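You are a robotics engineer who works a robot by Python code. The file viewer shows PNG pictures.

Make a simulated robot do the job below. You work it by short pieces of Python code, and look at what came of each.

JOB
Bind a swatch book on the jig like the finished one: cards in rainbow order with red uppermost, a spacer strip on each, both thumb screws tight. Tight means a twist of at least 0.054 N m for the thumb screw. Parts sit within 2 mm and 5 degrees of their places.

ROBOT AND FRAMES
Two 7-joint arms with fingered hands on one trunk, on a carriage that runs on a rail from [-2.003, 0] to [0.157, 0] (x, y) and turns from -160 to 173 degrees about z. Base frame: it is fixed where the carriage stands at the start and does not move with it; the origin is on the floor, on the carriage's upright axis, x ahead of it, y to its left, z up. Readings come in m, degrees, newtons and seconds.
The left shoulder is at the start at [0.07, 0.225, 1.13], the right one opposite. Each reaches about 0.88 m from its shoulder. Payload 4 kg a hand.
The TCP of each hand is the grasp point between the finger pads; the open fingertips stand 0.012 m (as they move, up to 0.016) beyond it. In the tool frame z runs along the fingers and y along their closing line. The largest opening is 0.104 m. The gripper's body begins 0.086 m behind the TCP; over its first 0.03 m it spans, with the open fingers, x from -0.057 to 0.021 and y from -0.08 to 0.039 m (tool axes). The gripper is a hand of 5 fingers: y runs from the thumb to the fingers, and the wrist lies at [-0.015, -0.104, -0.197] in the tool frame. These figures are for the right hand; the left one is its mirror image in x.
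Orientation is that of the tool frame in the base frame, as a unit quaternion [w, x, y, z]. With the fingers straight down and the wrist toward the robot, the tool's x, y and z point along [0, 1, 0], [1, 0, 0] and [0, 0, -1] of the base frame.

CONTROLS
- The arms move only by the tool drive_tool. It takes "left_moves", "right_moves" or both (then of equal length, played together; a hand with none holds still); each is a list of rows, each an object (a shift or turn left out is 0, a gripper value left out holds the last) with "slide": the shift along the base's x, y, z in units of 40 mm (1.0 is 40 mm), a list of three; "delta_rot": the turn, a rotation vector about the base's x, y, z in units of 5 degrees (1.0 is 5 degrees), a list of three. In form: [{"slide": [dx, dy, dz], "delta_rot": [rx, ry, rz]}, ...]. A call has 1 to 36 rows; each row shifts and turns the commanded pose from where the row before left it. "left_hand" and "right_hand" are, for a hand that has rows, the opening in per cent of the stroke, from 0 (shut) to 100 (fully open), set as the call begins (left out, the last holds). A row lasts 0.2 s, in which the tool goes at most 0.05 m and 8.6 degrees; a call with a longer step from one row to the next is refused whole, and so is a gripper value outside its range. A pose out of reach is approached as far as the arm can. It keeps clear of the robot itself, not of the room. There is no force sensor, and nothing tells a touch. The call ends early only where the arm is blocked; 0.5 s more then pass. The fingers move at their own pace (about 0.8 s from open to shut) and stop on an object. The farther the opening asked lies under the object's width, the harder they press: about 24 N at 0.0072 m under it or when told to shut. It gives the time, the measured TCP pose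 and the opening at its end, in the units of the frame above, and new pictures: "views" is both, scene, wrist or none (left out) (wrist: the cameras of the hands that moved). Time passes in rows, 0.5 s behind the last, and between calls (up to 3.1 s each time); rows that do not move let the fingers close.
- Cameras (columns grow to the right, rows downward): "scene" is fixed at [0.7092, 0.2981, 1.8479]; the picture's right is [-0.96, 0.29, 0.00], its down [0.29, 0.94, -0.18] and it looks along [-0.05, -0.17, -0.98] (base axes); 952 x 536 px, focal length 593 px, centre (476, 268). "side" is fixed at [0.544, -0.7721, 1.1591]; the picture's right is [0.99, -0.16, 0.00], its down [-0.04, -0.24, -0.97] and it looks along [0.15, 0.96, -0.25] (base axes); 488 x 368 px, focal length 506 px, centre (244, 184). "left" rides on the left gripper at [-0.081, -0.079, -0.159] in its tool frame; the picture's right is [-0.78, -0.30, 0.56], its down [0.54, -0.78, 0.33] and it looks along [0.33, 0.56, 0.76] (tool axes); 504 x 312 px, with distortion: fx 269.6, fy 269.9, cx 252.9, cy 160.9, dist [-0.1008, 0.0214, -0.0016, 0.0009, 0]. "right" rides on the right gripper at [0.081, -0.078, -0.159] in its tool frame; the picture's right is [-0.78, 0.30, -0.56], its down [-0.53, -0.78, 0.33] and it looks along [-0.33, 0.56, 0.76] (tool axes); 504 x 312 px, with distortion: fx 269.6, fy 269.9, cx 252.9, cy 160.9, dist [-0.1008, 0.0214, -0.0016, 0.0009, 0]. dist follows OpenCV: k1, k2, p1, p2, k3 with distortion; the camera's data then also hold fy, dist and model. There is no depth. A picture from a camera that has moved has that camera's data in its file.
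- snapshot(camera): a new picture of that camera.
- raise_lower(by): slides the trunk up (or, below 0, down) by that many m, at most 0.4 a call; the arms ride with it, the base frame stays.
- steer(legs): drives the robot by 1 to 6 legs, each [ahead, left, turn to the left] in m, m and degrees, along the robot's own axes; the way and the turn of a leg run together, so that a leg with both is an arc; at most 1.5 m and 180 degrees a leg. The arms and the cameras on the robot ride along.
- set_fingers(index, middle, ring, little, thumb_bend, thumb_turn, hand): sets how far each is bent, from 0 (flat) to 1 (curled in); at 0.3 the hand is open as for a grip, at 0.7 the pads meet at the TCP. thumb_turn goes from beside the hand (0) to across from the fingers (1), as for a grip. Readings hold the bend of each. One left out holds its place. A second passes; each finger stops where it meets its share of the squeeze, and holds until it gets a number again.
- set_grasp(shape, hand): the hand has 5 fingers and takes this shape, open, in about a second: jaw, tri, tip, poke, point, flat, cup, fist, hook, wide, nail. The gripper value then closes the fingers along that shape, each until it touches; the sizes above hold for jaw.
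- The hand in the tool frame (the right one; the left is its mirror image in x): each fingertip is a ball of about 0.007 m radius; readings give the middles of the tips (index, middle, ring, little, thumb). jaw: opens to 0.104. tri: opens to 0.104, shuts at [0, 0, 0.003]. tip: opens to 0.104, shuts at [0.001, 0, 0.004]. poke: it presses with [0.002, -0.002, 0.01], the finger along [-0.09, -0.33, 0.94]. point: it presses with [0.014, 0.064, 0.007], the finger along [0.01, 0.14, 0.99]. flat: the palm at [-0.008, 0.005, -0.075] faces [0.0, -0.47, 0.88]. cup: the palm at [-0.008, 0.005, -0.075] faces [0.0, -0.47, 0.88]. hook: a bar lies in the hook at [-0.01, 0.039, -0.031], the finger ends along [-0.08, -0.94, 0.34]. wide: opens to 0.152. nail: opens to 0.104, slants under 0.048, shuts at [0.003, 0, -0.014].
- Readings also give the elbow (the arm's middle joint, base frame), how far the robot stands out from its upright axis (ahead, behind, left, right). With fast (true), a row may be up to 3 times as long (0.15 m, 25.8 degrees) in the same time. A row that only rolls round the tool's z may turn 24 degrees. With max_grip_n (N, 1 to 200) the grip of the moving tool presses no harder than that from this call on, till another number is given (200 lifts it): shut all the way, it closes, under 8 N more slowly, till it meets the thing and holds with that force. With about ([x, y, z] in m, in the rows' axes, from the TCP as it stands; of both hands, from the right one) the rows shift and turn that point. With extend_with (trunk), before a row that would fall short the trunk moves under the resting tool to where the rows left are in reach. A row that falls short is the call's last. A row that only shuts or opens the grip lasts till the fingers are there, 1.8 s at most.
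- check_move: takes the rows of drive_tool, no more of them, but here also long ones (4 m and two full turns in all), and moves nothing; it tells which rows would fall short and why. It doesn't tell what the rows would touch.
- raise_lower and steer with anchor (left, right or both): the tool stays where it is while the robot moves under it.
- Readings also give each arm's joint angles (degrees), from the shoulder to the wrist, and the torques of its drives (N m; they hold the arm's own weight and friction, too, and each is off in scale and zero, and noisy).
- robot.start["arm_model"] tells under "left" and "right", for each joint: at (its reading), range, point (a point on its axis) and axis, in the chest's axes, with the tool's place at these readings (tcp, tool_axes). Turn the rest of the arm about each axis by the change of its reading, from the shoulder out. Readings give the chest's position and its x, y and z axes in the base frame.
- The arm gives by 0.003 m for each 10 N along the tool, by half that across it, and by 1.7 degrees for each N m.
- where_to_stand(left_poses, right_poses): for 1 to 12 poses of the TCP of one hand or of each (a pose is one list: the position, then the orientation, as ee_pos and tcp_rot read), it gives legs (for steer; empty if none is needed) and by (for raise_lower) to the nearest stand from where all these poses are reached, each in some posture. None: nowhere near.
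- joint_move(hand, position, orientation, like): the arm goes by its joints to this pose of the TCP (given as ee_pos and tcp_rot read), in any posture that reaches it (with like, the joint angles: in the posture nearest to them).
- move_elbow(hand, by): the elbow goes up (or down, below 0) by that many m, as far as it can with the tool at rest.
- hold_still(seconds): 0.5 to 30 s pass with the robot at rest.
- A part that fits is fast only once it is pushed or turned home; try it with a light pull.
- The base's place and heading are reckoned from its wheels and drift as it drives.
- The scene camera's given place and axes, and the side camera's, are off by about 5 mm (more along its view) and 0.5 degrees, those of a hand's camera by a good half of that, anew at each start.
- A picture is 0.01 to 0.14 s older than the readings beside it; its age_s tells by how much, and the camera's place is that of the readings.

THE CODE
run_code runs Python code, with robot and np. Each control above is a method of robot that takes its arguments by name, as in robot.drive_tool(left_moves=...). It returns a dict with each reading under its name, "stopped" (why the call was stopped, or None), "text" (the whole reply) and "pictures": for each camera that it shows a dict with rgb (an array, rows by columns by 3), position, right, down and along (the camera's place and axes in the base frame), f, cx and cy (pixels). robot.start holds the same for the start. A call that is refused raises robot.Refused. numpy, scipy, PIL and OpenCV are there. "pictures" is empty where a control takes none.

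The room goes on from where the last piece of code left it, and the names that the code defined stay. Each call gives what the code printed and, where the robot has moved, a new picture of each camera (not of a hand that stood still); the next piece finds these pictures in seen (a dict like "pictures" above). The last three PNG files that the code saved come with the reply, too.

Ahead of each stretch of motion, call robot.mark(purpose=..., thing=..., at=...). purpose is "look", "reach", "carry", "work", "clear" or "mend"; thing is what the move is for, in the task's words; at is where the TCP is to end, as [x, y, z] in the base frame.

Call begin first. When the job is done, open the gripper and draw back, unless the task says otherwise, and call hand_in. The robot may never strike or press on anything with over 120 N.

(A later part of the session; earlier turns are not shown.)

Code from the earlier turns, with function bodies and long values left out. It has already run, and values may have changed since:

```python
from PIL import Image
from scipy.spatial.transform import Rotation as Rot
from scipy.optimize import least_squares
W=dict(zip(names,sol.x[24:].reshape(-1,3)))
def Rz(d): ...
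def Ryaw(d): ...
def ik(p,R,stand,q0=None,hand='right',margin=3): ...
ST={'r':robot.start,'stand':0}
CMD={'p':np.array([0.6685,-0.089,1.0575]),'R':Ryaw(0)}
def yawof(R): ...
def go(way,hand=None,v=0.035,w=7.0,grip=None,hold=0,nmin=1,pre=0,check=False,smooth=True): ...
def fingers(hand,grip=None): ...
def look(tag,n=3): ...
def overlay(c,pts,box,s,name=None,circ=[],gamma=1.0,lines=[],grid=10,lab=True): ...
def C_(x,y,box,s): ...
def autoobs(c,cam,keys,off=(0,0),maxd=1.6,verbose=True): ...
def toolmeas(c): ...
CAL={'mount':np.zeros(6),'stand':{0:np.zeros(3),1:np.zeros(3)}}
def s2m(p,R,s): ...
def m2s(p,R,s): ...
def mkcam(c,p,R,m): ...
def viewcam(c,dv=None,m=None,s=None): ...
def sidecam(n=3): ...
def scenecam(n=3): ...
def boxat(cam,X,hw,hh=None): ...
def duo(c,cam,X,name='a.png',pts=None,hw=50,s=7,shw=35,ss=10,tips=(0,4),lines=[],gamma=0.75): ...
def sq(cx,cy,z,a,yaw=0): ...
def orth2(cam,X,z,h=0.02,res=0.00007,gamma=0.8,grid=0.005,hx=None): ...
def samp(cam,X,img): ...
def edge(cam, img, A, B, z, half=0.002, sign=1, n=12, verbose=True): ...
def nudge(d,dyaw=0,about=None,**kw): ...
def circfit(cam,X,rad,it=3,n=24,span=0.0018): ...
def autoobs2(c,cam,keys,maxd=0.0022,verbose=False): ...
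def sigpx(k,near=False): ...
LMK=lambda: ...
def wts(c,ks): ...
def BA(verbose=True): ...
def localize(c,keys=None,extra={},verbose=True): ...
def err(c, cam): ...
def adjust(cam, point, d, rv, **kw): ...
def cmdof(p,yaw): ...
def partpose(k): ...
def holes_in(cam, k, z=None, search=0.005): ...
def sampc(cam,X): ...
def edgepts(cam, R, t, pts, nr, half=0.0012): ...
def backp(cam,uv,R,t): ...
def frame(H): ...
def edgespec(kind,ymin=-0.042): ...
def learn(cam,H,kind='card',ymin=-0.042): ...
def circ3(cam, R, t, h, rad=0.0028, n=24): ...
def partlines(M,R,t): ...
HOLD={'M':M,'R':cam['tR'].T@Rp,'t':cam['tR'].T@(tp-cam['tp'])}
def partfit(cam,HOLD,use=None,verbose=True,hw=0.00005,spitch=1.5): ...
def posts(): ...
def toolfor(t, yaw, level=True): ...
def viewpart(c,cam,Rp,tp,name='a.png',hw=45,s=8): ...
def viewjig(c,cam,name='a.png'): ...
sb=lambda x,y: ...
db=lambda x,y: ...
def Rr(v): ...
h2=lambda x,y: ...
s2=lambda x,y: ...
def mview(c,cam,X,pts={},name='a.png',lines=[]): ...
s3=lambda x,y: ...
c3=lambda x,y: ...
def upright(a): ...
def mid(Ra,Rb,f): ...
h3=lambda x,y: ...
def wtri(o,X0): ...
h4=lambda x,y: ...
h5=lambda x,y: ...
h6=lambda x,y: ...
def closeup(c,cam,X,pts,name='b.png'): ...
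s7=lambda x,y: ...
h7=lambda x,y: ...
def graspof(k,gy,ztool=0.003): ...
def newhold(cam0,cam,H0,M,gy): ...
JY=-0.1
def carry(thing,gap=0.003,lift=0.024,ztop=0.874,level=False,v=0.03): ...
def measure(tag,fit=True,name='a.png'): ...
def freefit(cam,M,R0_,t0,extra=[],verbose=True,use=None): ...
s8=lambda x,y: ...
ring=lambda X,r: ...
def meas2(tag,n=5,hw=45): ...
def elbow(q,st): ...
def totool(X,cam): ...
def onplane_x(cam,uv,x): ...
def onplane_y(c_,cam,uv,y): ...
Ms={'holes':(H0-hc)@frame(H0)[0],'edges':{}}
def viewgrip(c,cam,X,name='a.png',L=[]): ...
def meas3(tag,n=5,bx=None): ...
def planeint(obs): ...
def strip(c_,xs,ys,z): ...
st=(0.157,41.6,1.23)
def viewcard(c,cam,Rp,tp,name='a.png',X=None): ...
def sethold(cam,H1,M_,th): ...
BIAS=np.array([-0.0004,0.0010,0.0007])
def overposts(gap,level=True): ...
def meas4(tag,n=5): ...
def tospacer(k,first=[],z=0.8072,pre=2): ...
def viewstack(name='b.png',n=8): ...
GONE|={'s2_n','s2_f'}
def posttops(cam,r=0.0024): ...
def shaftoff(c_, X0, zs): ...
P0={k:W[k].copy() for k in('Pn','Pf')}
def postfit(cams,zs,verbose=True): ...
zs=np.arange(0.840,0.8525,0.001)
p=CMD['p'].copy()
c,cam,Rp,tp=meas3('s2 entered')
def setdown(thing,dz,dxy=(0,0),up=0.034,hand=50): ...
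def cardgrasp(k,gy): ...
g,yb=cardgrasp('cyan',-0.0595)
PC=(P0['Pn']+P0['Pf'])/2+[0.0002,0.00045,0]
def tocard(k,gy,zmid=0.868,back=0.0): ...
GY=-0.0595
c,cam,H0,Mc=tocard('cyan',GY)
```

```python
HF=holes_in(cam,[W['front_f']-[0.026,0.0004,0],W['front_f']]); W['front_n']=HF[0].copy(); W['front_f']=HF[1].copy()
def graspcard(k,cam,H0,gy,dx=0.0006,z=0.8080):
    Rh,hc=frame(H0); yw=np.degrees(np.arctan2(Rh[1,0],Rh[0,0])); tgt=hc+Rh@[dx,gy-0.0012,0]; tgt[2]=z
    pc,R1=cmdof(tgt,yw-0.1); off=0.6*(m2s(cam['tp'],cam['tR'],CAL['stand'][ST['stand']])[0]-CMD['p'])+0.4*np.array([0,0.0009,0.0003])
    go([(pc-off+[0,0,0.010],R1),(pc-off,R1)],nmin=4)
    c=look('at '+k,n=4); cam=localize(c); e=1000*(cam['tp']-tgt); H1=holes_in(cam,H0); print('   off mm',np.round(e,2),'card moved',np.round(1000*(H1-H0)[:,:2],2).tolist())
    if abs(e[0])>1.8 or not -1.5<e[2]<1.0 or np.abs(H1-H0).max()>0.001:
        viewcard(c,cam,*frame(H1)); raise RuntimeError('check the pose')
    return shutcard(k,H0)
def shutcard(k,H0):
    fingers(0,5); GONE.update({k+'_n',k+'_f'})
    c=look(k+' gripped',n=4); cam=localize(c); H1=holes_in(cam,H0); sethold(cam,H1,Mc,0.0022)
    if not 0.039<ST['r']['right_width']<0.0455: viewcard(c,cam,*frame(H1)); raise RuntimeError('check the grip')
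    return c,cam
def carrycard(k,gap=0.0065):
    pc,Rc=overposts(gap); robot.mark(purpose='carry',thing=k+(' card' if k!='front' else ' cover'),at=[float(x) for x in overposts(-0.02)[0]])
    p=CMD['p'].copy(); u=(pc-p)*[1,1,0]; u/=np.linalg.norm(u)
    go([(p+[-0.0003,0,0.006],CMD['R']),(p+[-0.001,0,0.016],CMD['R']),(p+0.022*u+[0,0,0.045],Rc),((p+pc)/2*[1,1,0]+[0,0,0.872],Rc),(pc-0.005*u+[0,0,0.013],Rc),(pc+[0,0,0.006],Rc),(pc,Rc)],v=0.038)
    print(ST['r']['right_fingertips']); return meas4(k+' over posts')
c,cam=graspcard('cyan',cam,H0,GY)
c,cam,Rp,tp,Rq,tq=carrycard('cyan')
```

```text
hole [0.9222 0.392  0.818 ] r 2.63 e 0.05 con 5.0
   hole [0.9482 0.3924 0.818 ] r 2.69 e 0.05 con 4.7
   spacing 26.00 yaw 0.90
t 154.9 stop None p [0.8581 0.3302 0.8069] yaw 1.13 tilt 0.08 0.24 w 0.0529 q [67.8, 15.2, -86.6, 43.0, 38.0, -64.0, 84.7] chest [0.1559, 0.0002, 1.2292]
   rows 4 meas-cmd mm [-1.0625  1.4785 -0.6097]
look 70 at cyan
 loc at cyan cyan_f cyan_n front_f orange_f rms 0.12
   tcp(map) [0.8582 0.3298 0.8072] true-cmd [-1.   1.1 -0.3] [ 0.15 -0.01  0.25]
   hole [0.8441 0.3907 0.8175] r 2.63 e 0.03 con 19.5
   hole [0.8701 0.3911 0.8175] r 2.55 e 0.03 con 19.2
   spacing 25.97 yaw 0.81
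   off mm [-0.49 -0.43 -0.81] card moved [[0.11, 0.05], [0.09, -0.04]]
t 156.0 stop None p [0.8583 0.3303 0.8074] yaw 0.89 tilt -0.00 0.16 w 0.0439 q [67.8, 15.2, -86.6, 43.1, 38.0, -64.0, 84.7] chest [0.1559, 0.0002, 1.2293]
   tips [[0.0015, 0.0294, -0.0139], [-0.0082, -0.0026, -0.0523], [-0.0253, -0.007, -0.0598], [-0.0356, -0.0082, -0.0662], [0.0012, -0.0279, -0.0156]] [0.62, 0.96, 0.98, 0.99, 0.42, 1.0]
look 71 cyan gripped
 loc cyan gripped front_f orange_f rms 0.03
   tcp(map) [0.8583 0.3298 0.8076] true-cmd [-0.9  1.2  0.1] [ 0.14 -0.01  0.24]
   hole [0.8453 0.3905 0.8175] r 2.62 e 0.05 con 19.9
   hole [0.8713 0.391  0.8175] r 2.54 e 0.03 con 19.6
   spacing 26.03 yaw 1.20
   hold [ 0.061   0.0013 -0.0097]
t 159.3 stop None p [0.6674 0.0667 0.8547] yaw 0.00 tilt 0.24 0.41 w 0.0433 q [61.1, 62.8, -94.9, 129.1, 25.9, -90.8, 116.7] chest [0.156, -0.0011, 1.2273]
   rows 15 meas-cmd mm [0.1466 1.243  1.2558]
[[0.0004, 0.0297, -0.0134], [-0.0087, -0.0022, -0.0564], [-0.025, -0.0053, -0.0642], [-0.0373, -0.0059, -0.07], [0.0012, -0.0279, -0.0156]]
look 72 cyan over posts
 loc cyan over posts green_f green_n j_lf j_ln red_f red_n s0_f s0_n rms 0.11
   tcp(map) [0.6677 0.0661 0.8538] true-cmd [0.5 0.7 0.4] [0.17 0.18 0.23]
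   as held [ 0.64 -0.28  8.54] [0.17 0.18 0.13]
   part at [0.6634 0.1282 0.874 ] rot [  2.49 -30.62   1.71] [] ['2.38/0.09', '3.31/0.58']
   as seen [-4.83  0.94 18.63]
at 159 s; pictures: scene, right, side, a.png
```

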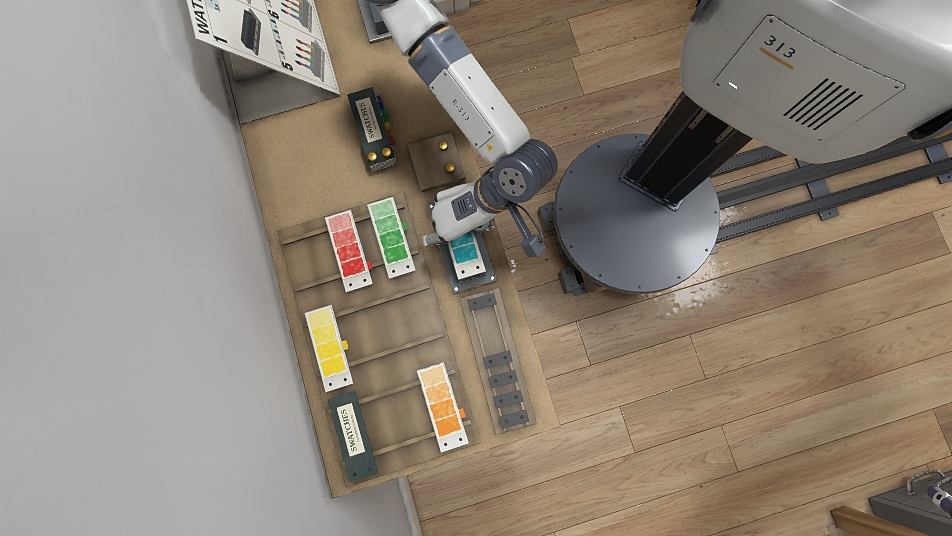

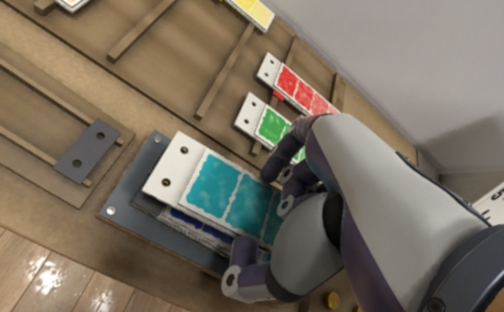

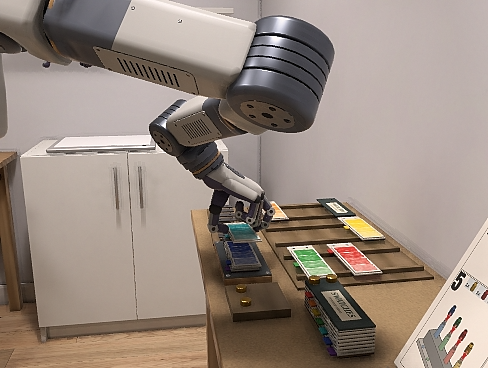

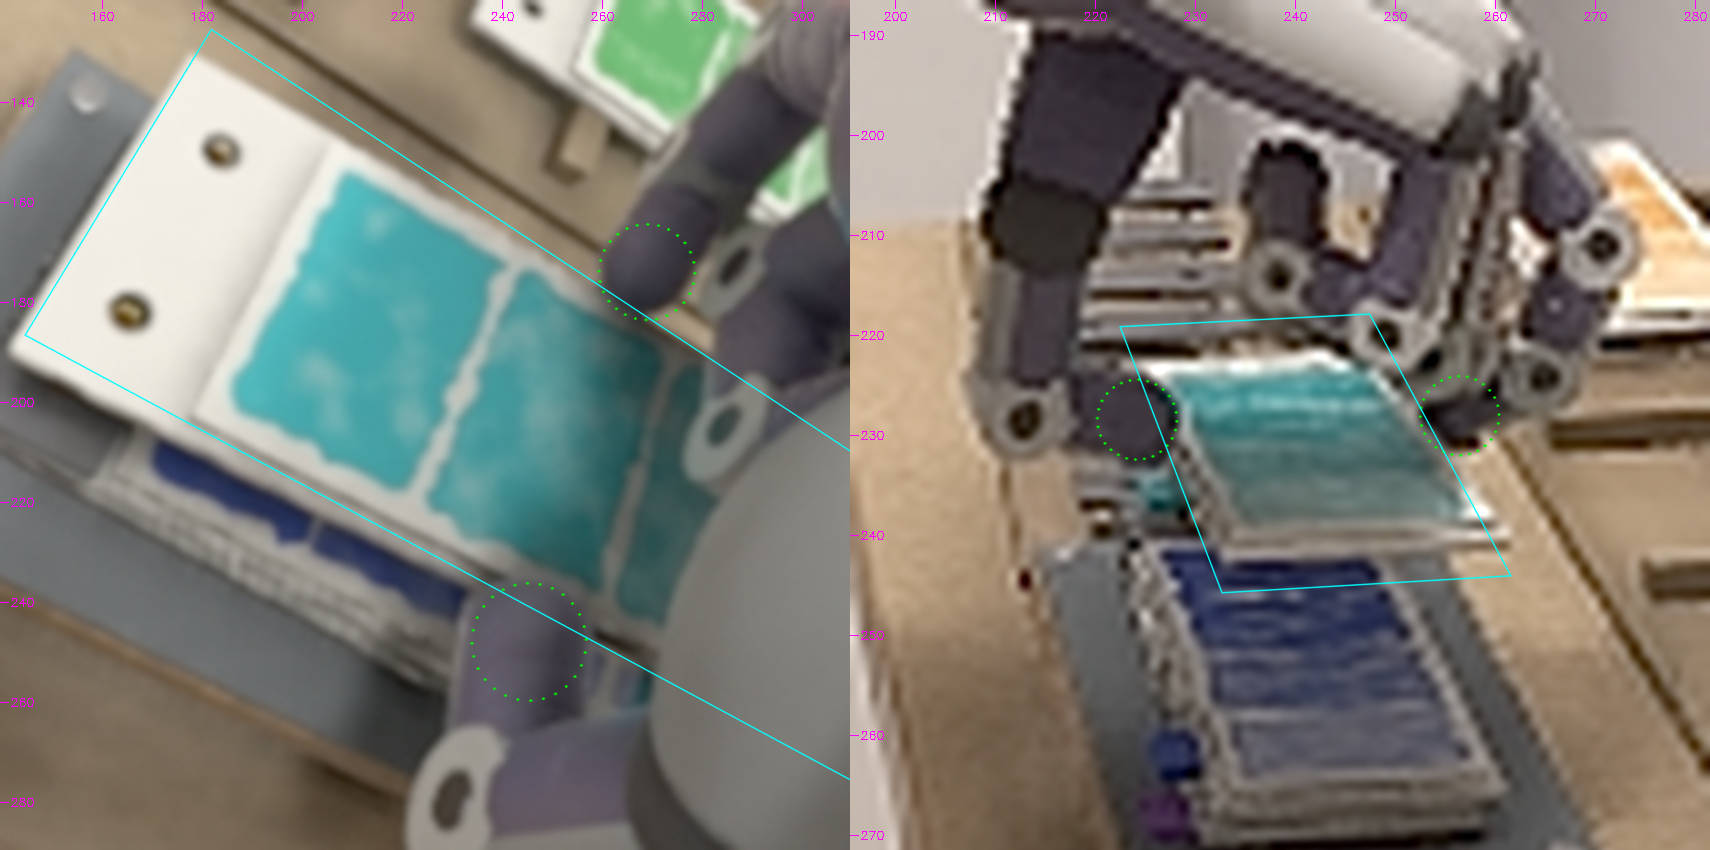

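```python
def pinchfit(cam,useholes=True,verbose=True):
    # the card may pitch about the line between the nails, and sink a little
    M_=HOLD['M']; R0_=cam['tR']@HOLD['R']; t0=cam['tp']+cam['tR']@HOLD['t']; piv=cam['tp']+cam['tR']@np.array([0.001,0,HOLD['t'][2]+0.001])
    def pose(x): Q=Rot.from_rotvec(x[3:]).as_matrix(); return Q@R0_,piv+Q@(t0-piv)+x[:3]
    best=None
    for a in np.arange(-10,5.1,0.5):
        R,t=pose(np.array([0,0,-0.0005,np.radians(a),0.01,0])); pts_,ax=M_['edges']['end']; G=cam['rgb'].astype(np.float32).mean(2)
        sc_=0
        for k,sg in(('end',1),('far',1)):
            pts_,ax=M_['edges'][k]; d=np.zeros(3); d[ax]=0.0007*sg; pts_=pts_[:10] if k=='end' else pts_[:6]
            sc_+=(samp(cam,(pts_-d)@R.T+t,G)-samp(cam,(pts_+d)@R.T+t,G)).mean()
        if best is None or sc_>best[0]: best=(sc_,a)
    x=np.array([0,0,-0.0005,np.radians(best[1]),0.01,0])
    for it in range(4):
        R,t=pose(x); E={}
        for k,(pts_,ax) in M_['edges'].items():
            nr=np.zeros_like(pts_); nr[:,ax]=1; uv,g=edgepts(cam,R,t,pts_,nr,half=0.0012 if it==0 else 0.0008); E[k]=(uv,np.clip(g,0.05,1))
        hs=[circ3(cam,R,t,h) for h in M_['holes']]; Hu=np.array([h[0] for h in hs]); hsig=np.array([max(0.00008,2*h[2],abs(h[1]-0.0026)) if useholes else 1 for h in hs])
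        def f(x,parts=False):
            R,t=pose(x); r=[((backp(cam,Hu,R,t)-M_['holes'])[:,:2]/hsig[:,None]).ravel()]; d={}
            for k,(uv,w) in E.items():
                pts_,ax=M_['edges'][k]; e=backp(cam,uv,R,t)[:,ax]-pts_[:,ax]; m=np.median(e); d[k]=e; r.append(w*(e-m)/0.0002); r.append([m/0.0002])
            r.append((x-[0,0,-0.0005,0,0.015,0])/[0.0004,0.0003,0.0006,0.15,0.02,0.02])
            return d if parts else np.concatenate(r)
        x=least_squares(f,x,loss='soft_l1',x_scale=1e-3).x
    R,t=pose(x)
    if verbose: print('   pinch fit',np.round(1000*(t-PC),2),'rot',np.round(Rot.from_matrix(R).as_rotvec(degrees=True),2),'slip mm',np.round(1000*x[:3],2),[('%.2f/%.2f'%(h[1]*1000,h[2]*1000)) for h in hs],{k:'%.2f~%.2f'%(1000*np.median(e),1000*e.std()) for k,e in f(x,True).items()})
    return R,t
Rq,tq=pinchfit(cam); Rq,tq=pinchfit(cam,False)
viewcard(c,cam,Rq,tq); Image.fromarray(posttops(cam)).save('b.png')
```

```text
pinch fit [ 0.71 -0.29  2.43] rot [-5.16  0.82 -0.02] slip mm [-0.06  0.13 -0.52] ['2.59/0.04', '2.63/0.04'] {'far': '-0.09~0.09', 'near': '-0.14~0.10', 'end': '-0.03~0.04'}
   pinch fit [ 0.72 -0.39  2.03] rot [-5.5   0.62 -0.1 ] slip mm [-0.14  0.05 -0.56] ['2.60/0.04', '2.63/0.04'] {'far': '0.01~0.09', 'near': '-0.05~0.10', 'end': '0.02~0.03'}
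at 159 s; pictures: a.png, b.png
```

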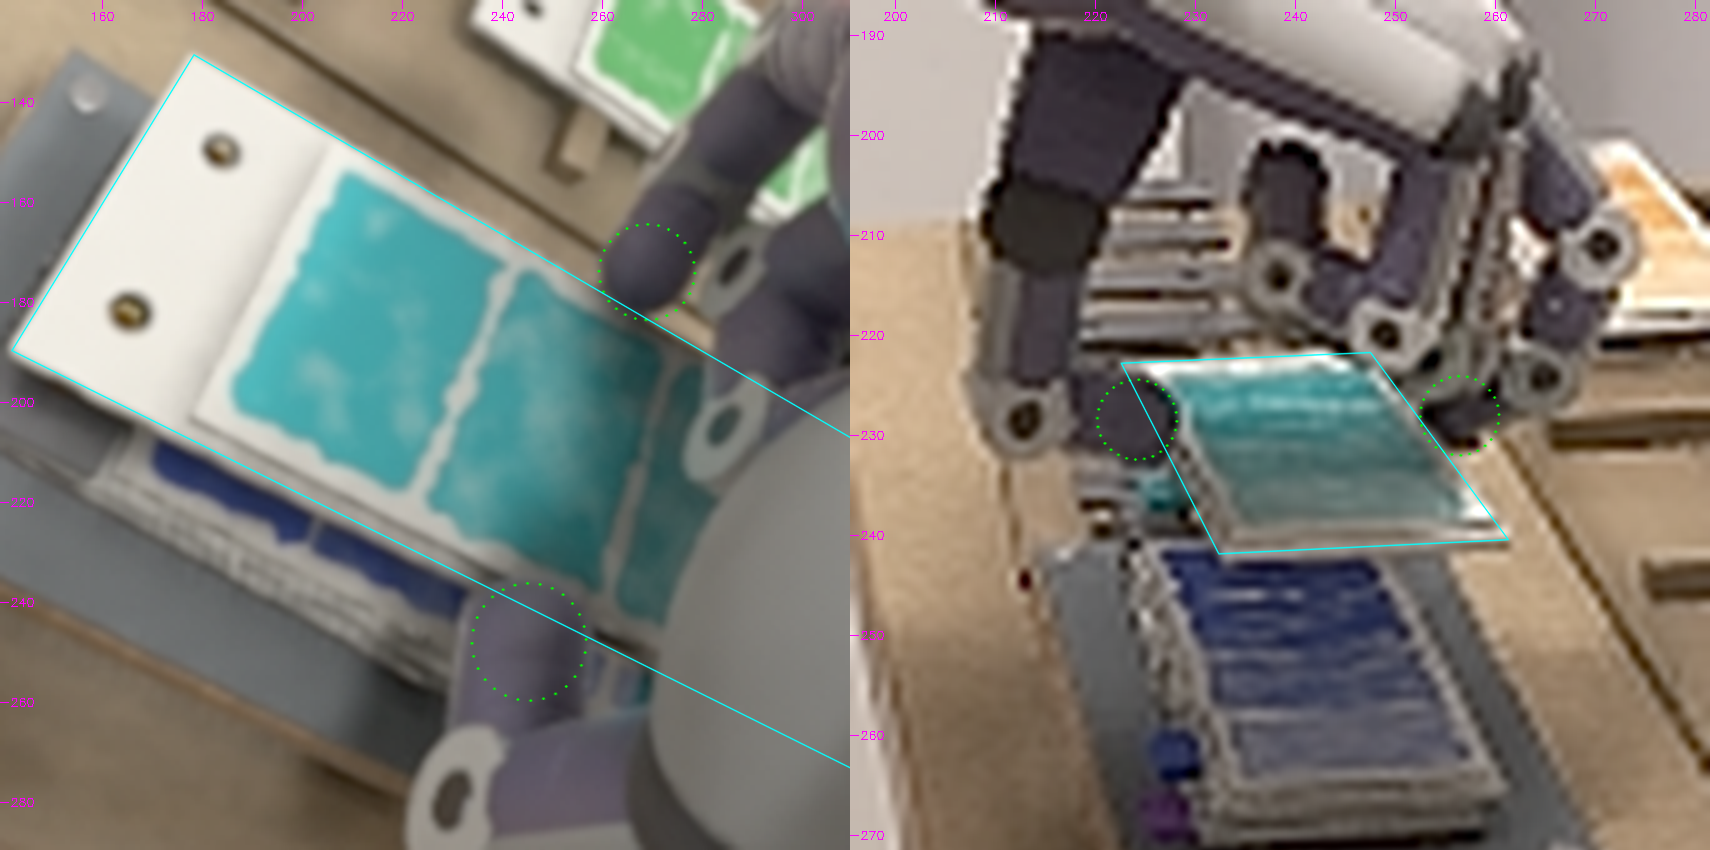

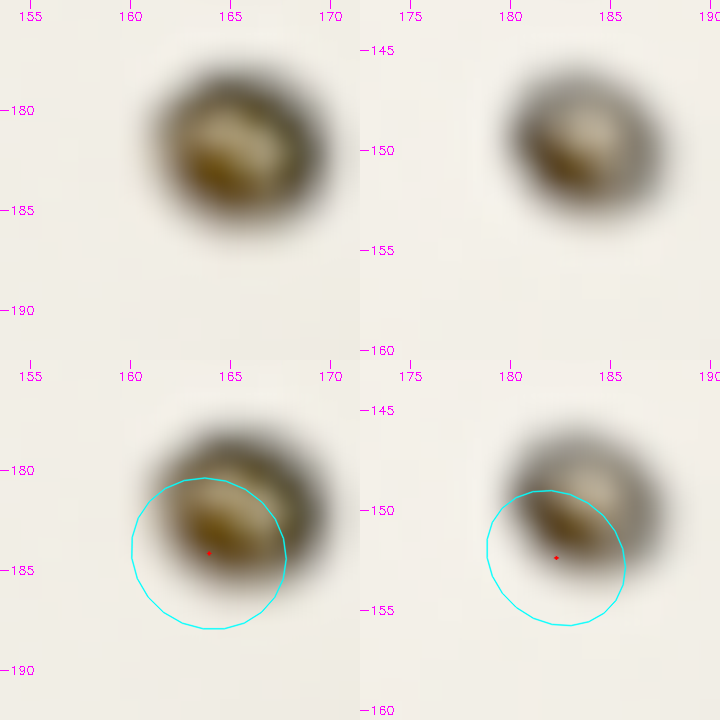

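```python
HOLD['R']=cam['tR'].T@Rq; HOLD['t']=cam['tR'].T@(tq-cam['tp'])
p=CMD['p'].copy(); go([(p+[-0.0004,0.0003,-0.0008],CMD['R']),(p+[-0.0004,0.0003,-0.007],CMD['R'])],nmin=3)
c=look('cyan entered',n=4); cam=localize(c); Rq,tq=pinchfit(cam,False); viewcard(c,cam,Rq,tq)
```

```text
t 160.2 stop None p [0.667  0.0656 0.8472] yaw 0.00 tilt 0.24 0.41 w 0.0433 q [60.4, 62.2, -95.2, 128.4, 25.1, -90.5, 117.1] chest [0.1561, -0.0012, 1.2273]
   rows 3 meas-cmd mm [ 0.1466 -0.157   0.7558]
look 73 cyan entered
 loc cyan entered green_f green_n j_lf j_ln red_f red_n s0_f s0_n rms 0.07
   tcp(map) [0.667  0.067  0.8476] true-cmd [0.2 1.4 1.1] [0.18 0.11 0.18]
   pinch fit [ 0.11  0.5  -4.64] rot [-5.52  0.74 -0.16] slip mm [-0.02 -0.02 -0.41] ['2.98/0.13', '3.16/0.27'] {'far': '0.03~0.07', 'near': '-0.04~0.08', 'end': '-0.01~0.02'}
at 160 s; pictures: scene, right, side, a.png
```

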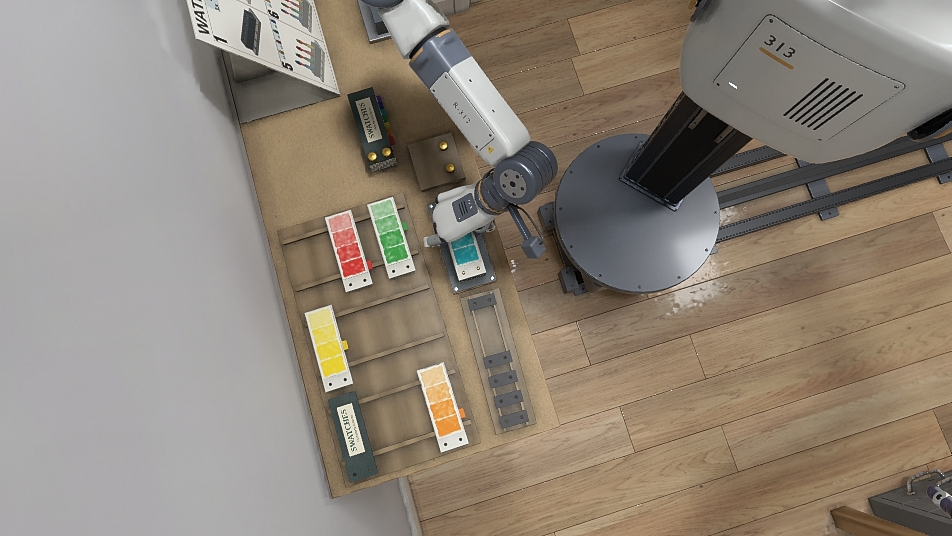

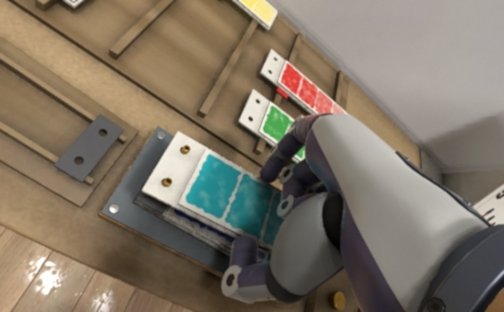

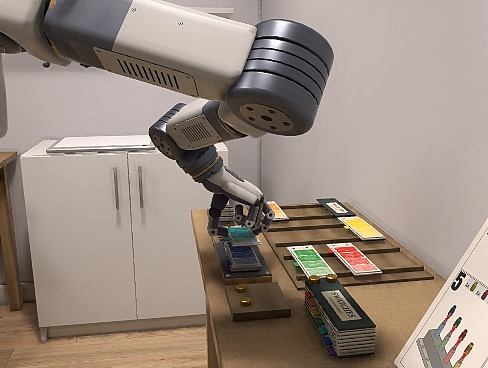

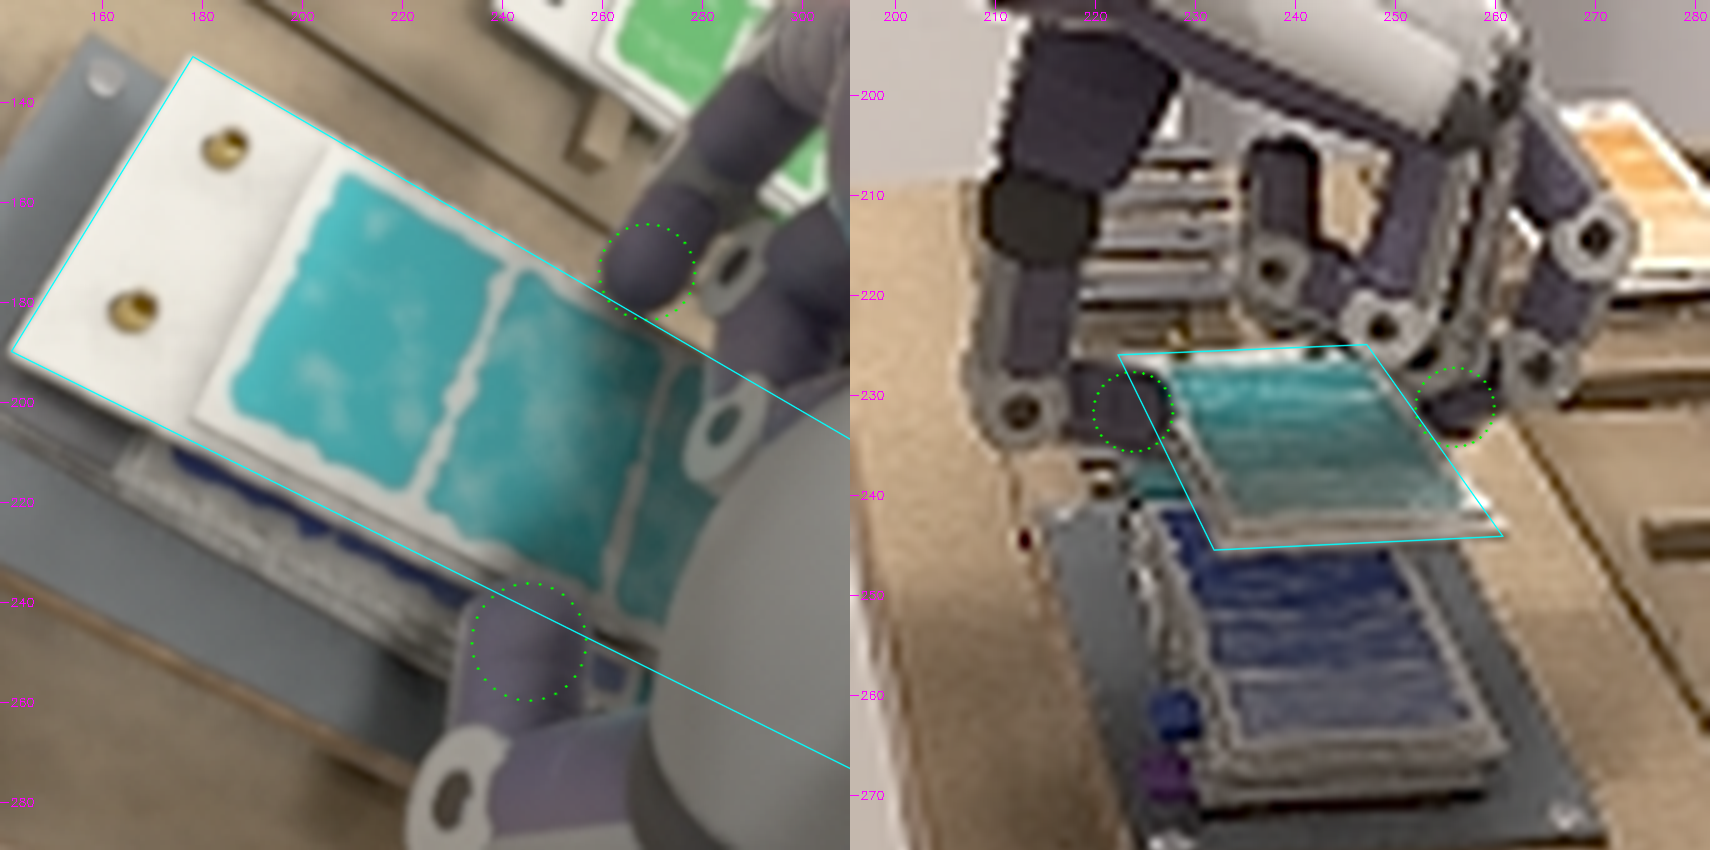

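```python
def seat(n): return 0.8145+0.0022*(n+1)+0.002*(n-1)   # top of the n-th card at its holes
def laycard(k,n,cam,Rq,tq,above=0.002):
    rv=Rot.from_matrix(Rz(JY)@Rq.T).as_rotvec(degrees=True); d=np.r_[(P0['Pn']+P0['Pf'])[:2]/2+[0.0001,0.0002]-tq[:2],seat(n)+above-tq[2]]
    err=m2s(cam['tp'],cam['tR'],CAL['stand'][ST['stand']])[0]-CMD['p']; d[:2]+=0.5*(err-BIAS)[:2]
    p,R=adjust(cam,tq,d,rv*[0.85,0.7,1]); print('   down',np.round(1000*d,1),'turn',np.round(rv,1))
    go((p,R),nmin=max(3,int(np.ceil(-d[2]/0.0055))))
    robot.mark(purpose='clear',thing=k+(' card' if k!='front' else ' cover'),at=[float(x) for x in p+[0,0,0.026]])
    return p
p=laycard('cyan',3,cam,Rq,tq)
go((p+[0,0,0.026],CMD['R']),hand=52,pre=2,v=0.015)
c=look('cyan placed',n=5); cam=localize(c); sd=sidecam(6); res=postfit([(cam,0.0002,zs),(sd,0.0004,zs)],zs)
def viewtop(cam,sd,name='a.png'):
    pts={k:P0[k] for k in P0}
    a=overlay(cam,pts,(120,120,274,274),5,None,gamma=0.7,grid=20,lines=[ring(P0[k],0.0024) for k in P0],lab=False); b=overlay(sd,pts,(210,210,280,280),11,None,gamma=0.8,lab=False)
    Image.fromarray(np.hstack([a,b])).save(name)
viewtop(cam,sd); Image.fromarray(posttops(cam)).save('b.png')
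```

```text
down [  0.1  -0.6 -21.4] turn [ 5.5 -0.7  0.1]
t 161.4 stop None p [0.6665 0.0667 0.8212] yaw 0.22 tilt -0.58 4.78 w 0.0433 q [55.8, 63.2, -96.5, 126.9, 17.5, -84.5, 121.8] chest [0.156, -0.0011, 1.2273]
   rows 4 meas-cmd mm [-0.5549  1.0506  1.113 ]
t 163.3 stop None p [0.6667 0.0657 0.8464] yaw 0.05 tilt -0.73 4.78 w 0.0541 q [58.6, 64.8, -95.8, 129.7, 20.4, -86.3, 120.4] chest [0.1559, -0.0, 1.2281]
   rows 4 meas-cmd mm [-0.3549  0.0506  0.313 ]
look 74 cyan placed
 loc cyan placed green_f green_n j_lf j_ln red_f red_n s0_f s0_n rms 0.05
   tcp(map) [0.6669 0.0653 0.8468] true-cmd [-0.1 -0.2  0.7] [ 0.   -0.16  0.17]
    Pn [-0.56 -0.07]  0.13~0.02 along [-0.07 -1.  ]; -0.69~0.14 along [ 0.99 -0.12];
    Pf [-0.27  0.15]  -0.14~0.01 along [-0.05 -1.  ]; -0.36~0.06 along [ 0.99 -0.15];
at 163 s; pictures: scene, right, side, a.png, b.png
```

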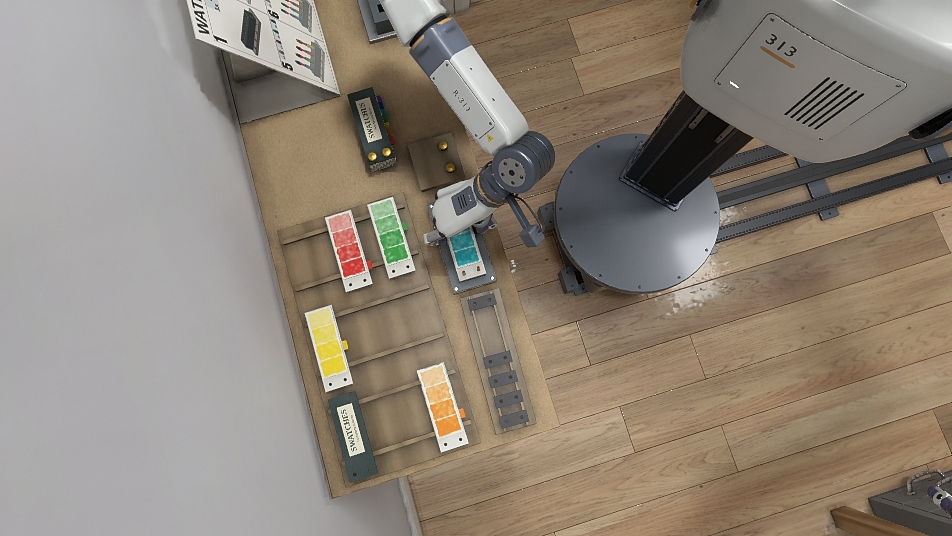

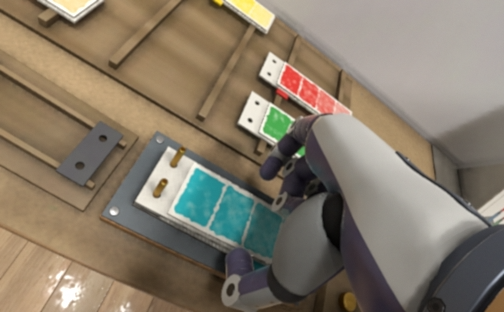

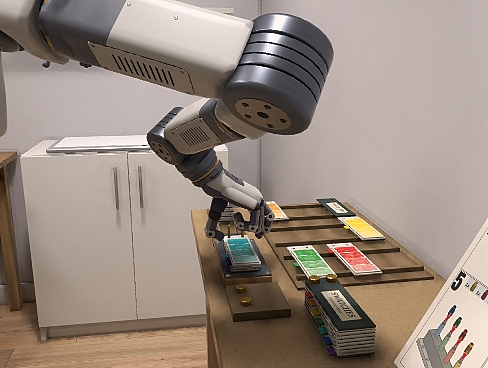

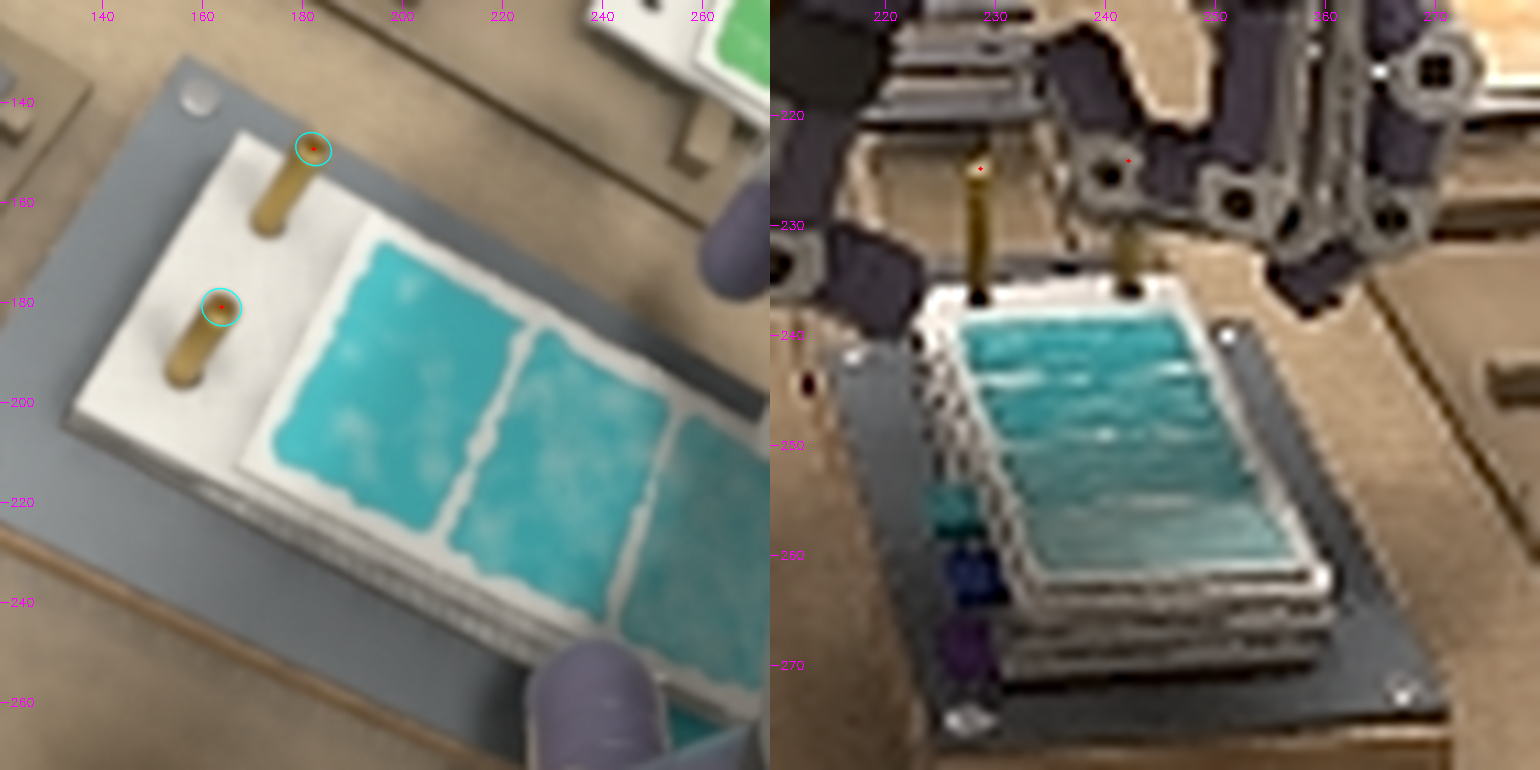

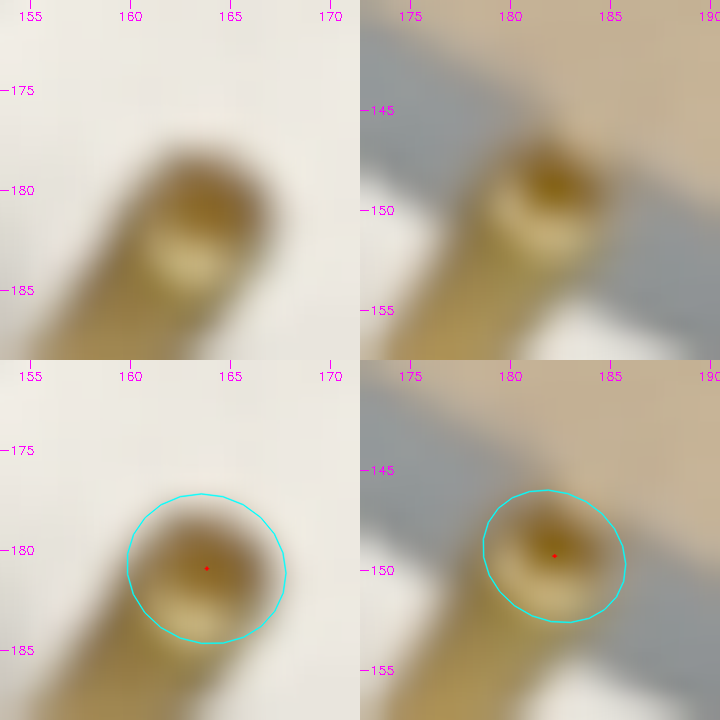

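```python
PM=(P0['Pn']+P0['Pf'])/2; PC=PM+[-0.00025,0.00005,0]
TILT=5.0; QP=np.array([0.0012,-0.0005,-0.0092])
def pinchpose(X,yw,tilt=TILT,roll=0.0):
    R=Rz(yw)@Rr([tilt,roll,0])@Ryaw(0); return np.array(X)-R@QP,R
def tocmd(p,R,b=np.array([-0.0001,0.0009,0.0004])):
    pc,Rc=m2s(p,R,CAL['stand'][ST['stand']]); return pc-b,Rc
def tospacer(k,first=[],tilt=TILT):
    hc,yw=partpose(k); g,Rg=pinchpose(hc,yw,tilt); pc,Rc=tocmd(g,Rg)
    robot.mark(purpose='reach',thing='spacer strip',at=[float(x) for x in pc])
    go(first+[(pc+[0,-0.012,0.036],Rc),(pc+[0,0,0.016],Rc),(pc+[0,0,0.007],Rc),(pc,Rc)],v=0.04)
    c=look('at '+k,n=5); cam=localize(c); e=1000*(cam['tp']-g); H0=holes_in(cam,k); mv=H0-[W[k+'_n'],W[k+'_f']]; print('   off mm',np.round(e,2),'moved',np.round(1000*mv[:,:2],2).tolist())
    if abs(e[0])>1.8 or abs(e[1])>2 or not -1.5<e[2]<1.0 or np.abs(mv).max()>0.001:
        viewgrip(c,cam,H0.mean(0)); raise RuntimeError('check the pose')
    return c,cam,H0
def shutspacer(k,H0):
    fingers(0,5); GONE.update({k+'_n',k+'_f'})
    c=look(k+' gripped',n=6); cam=localize(c); H1=holes_in(cam,H0); H1[1]=H1[0]+(H0[1]-H0[0])*0.5+(H1[1]-H1[0])*0.5
    sethold(cam,H1,Ms,0.002); HOLD['t']=HOLD['t']+cam['tR'].T@[0,0,-0.0009]; HOLD['R']=cam['tR'].T@Rr([0,1.3,0])@cam['tR']@HOLD['R']
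    if not 0.039<ST['r']['right_width']<0.0455: viewgrip(c,cam,H0.mean(0)); raise RuntimeError('check the grip')
    return c,cam
def carryspacer(k,gap=0.0028):
    Rl=HOLD['R'].copy(); pc,Rc=overposts(gap); robot.mark(purpose='carry',thing='spacer strip',at=[float(x) for x in overposts(-0.019)[0]])
    p=CMD['p'].copy(); way=[(p+[0,0,0.006],CMD['R']),(p+[0,0,0.016],CMD['R'])]
    if p[1]-pc[1]>0.07: way.append((p+[0,-0.025,0.045],Rc))
    else: way.append((p+[0,-0.004,0.042],Rc))
    go(way+[(pc+[0,0.018,0.016],Rc),(pc+[0,0.0005,0.008],Rc),(pc,Rc)],v=0.036)
    print(ST['r']['right_fingertips']); return meas3(k+' over posts')
c,cam,H0=tospacer('s3',[(CMD['p']+[0,0.035,0.012],CMD['R']),([0.667,0.19,0.858],CMD['R'])])
c,cam=shutspacer('s3',H0)
c,cam,Rp,tp=carryspacer('s3')
```

```text
t 165.5 stop None p [0.6692 0.2826 0.8066] yaw -1.55 tilt -0.17 5.11 w 0.0541 q [61.6, 27.5, -91.5, 93.0, 27.8, -89.0, 118.2] chest [0.1562, 0.0001, 1.2286]
   rows 10 meas-cmd mm [ 0.6401  1.638  -0.1765]
look 75 at s3
 loc at s3 orange_f orange_n red_f red_n s3_f s3_n s4_f s4_n s5_f s5_n s6_f s6_n yellow_f yellow_n rms 0.09
   tcp(map) [0.6687 0.2822 0.8072] true-cmd [0.1 1.4 0.4] [ 0.08 -0.06  0.11]
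   hole [0.655  0.2826 0.8165] r 2.75 e 0.03 con 2.5
   hole [0.681  0.2818 0.8164] r 2.82 e 0.07 con 1.6
   spacing 26.05 yaw -1.88
   off mm [0.24 0.48 0.03] moved [[0.09, 0.05], [0.06, 0.02]]
t 166.8 stop None p [0.6693 0.2824 0.8067] yaw -1.63 tilt -0.09 5.19 w 0.0423 q [61.6, 27.5, -91.5, 93.1, 27.8, -89.0, 118.3] chest [0.1561, -0.0, 1.2286]
   tips [[0.0009, 0.0292, -0.014], [-0.0094, -0.0028, -0.0518], [-0.0238, -0.007, -0.059], [-0.0354, -0.0077, -0.065], [0.0008, -0.0291, -0.0149]] [0.63, 0.96, 0.98, 0.99, 0.42, 1.0]
look 76 s3 gripped
 loc s3 gripped orange_f orange_n red_f red_n s4_f s4_n s5_f s5_n s6_f s6_n yellow_f yellow_n rms 0.10
   tcp(map) [0.6688 0.282  0.8074] true-cmd [0.2 1.1 0.6] [ 0.1  -0.08  0.1 ]
   hole [0.6562 0.2824 0.8165] r 2.76 e 0.06 con 2.2
   hole [0.6824 0.2819 0.8164] r 2.75 e 0.14 con 1.2
   spacing 26.22 yaw -1.09
   hold [ 0.0009  0.0005 -0.009 ]
t 169.1 stop None p [0.6664 0.1263 0.8519] yaw -0.39 tilt -1.52 5.28 w 0.0423 q [60.6, 54.3, -93.2, 124.0, 23.6, -91.7, 120.6] chest [0.1564, -0.0002, 1.2276]
   rows 10 meas-cmd mm [-1.5186  0.3452  0.6636]
[[-0.0001, 0.0275, -0.0147], [-0.0094, -0.0034, -0.0571], [-0.0258, -0.0046, -0.0634], [-0.0356, -0.0058, -0.0692], [0.0008, -0.0291, -0.0149]]
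look 77 s3 over posts
 loc s3 over posts j_lf j_ln red_f red_n s0_f s0_n s4_f rms 0.06
   tcp(map) [0.6671 0.1262 0.8525] true-cmd [-0.8  0.3  1.2] [ 0.18 -0.09 -0.04]
   as held [-0.37 -0.72  5.34] [ 0.18 -0.09 -0.14]
   holes seen-held [[0.1, 0.08], [-0.04, 0.35]] ['2.74/0.33/2.5', '2.33/0.25/2.8']
   edge left [-0.3 -0.3 -0.2  0.2 -0.3 -0.2  0.8  0.7 -0.1 -0.1  0.4  0.5]
   edge right [-0.1 -0.1 -0.3 -0.2 -0.2 -0.3 -0.1 -0.  -0. ]
at 169 s; pictures: scene, right, side, a.png
```

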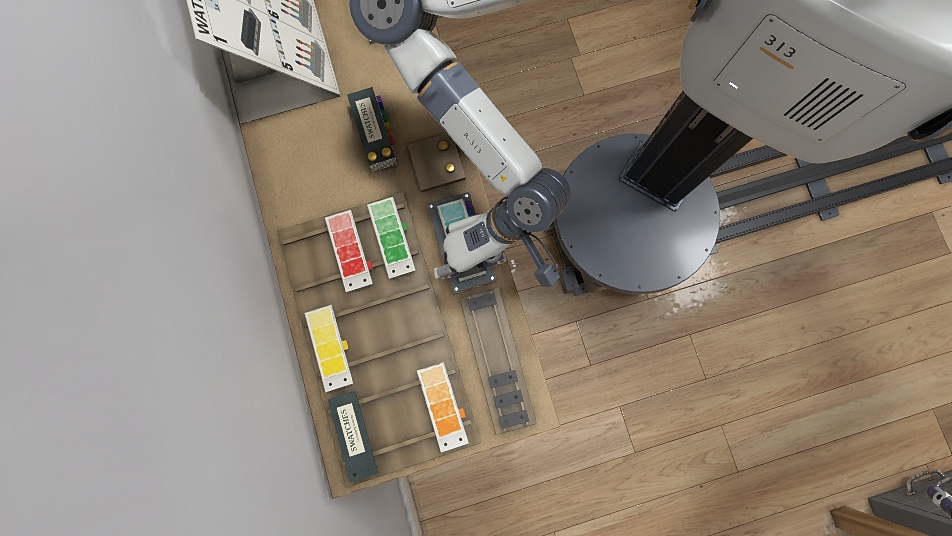

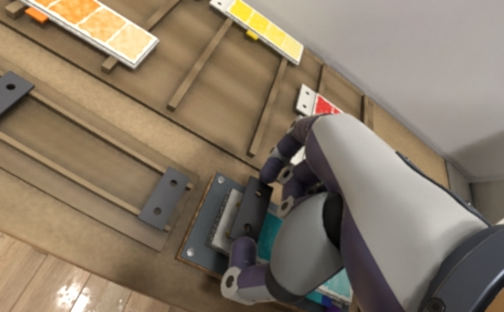

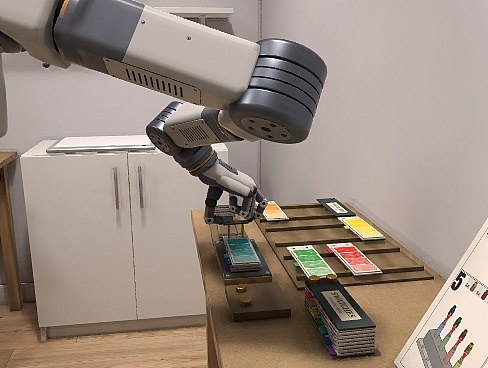

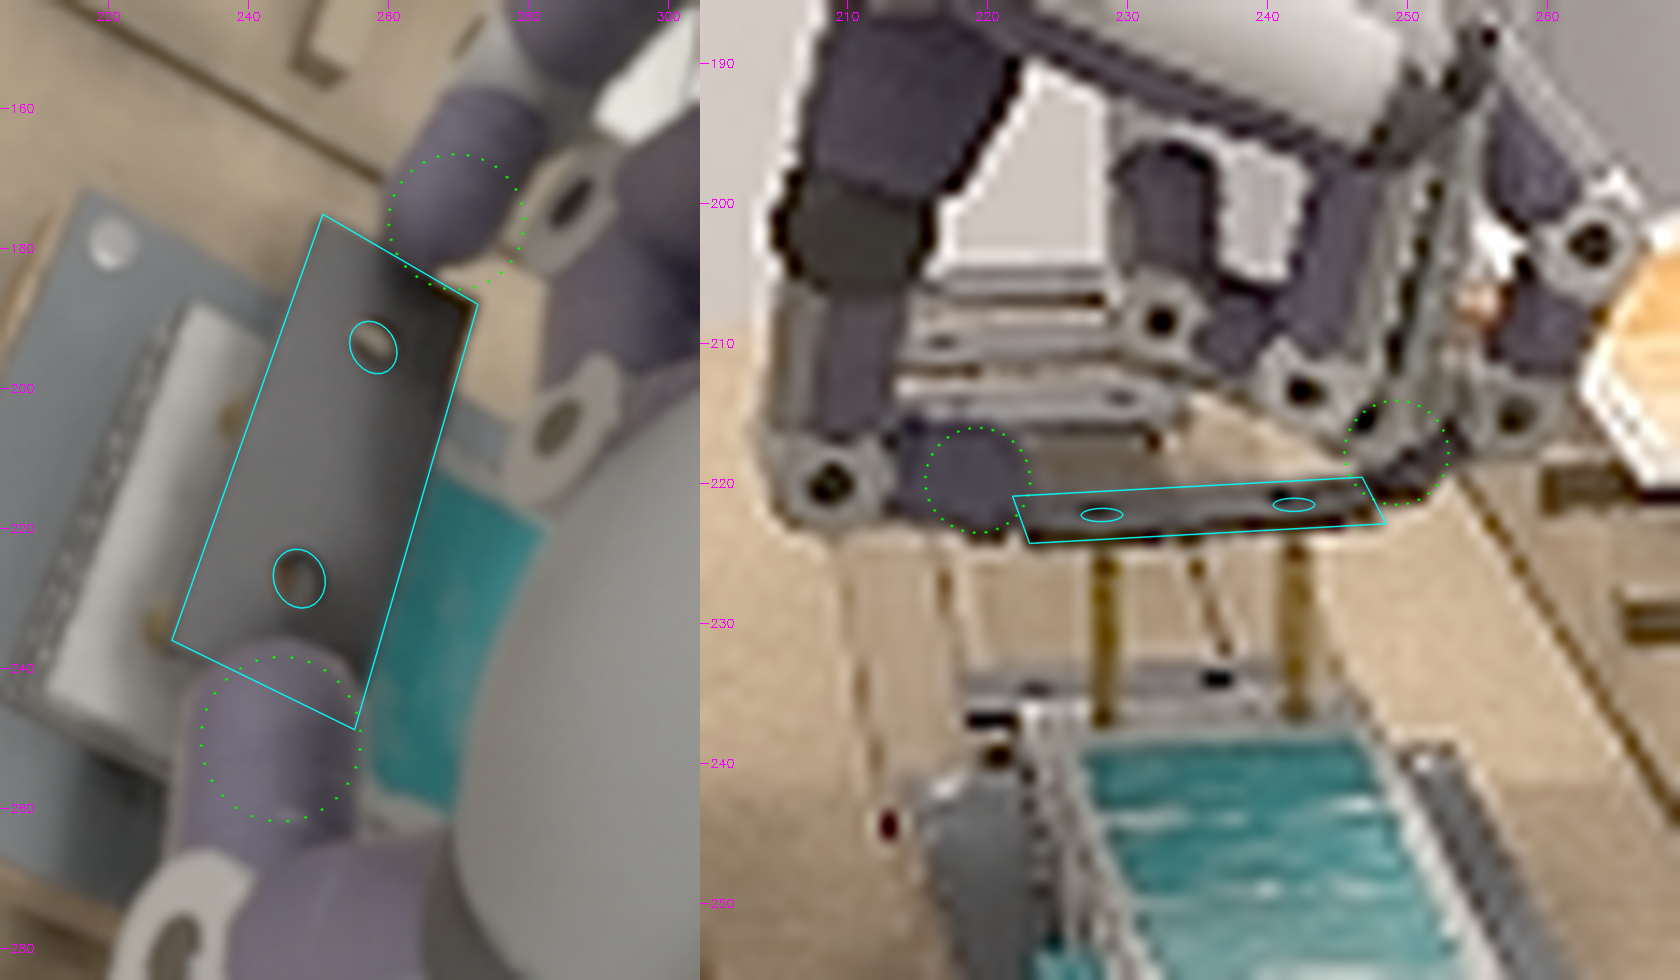

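```python
def enter(cam,t,extra=(0,0),depth=0.0048):
    err=m2s(cam['tp'],cam['tR'],CAL['stand'][ST['stand']])[0]-CMD['p']; e=(t-PC)+np.array([0.4,0.6,0.5])*(BIAS-err); d=-e[:2]+np.array(extra); print('   shift mm',np.round(1000*d,2))
    p=CMD['p'].copy(); gap=t[2]-PC[2]-HOLD['th']
    go([(p+[d[0],d[1],-max(0.0005,gap-0.002)],CMD['R']),(p+[d[0],d[1],-e[2]-depth],CMD['R'])],nmin=4)
enter(cam,tp)
c,cam,Rp,tp=meas3('s3 entered')
```

```text
shift mm [0.23 0.3 ]
t 170.2 stop None p [0.6677 0.1269 0.8419] yaw -0.39 tilt -1.52 5.28 w 0.0423 q [60.2, 53.7, -94.7, 122.3, 22.5, -90.3, 121.5] chest [0.157, 0.0005, 1.2303]
   rows 4 meas-cmd mm [-0.4452  0.6426  0.5314]
look 78 s3 entered
 loc s3 entered j_lf j_ln red_f red_n s0_f s0_n rms 0.07
   tcp(map) [0.668  0.1268 0.8419] true-cmd [-0.1  0.6  0.5] [ 0.08 -0.06 -0.06]
   as held [ 0.54 -0.11 -5.23] [ 0.09 -0.06 -0.16]
   holes seen-held [[0.24, -0.09], [0.54, 0.39]] ['3.06/0.37/2.5', '2.72/0.35/1.9']
   edge left [ 0.5  0.9  0.9  0.8  0.9  0.4  0.7  0.6  0.6  0.8 -0.3  0.4]
   edge right [-0.3 -0.3 -0.3 -0.5 -0.4 -0.2 -0.4 -0.3 -0. ]
at 170 s; pictures: scene, right, side, a.png
```

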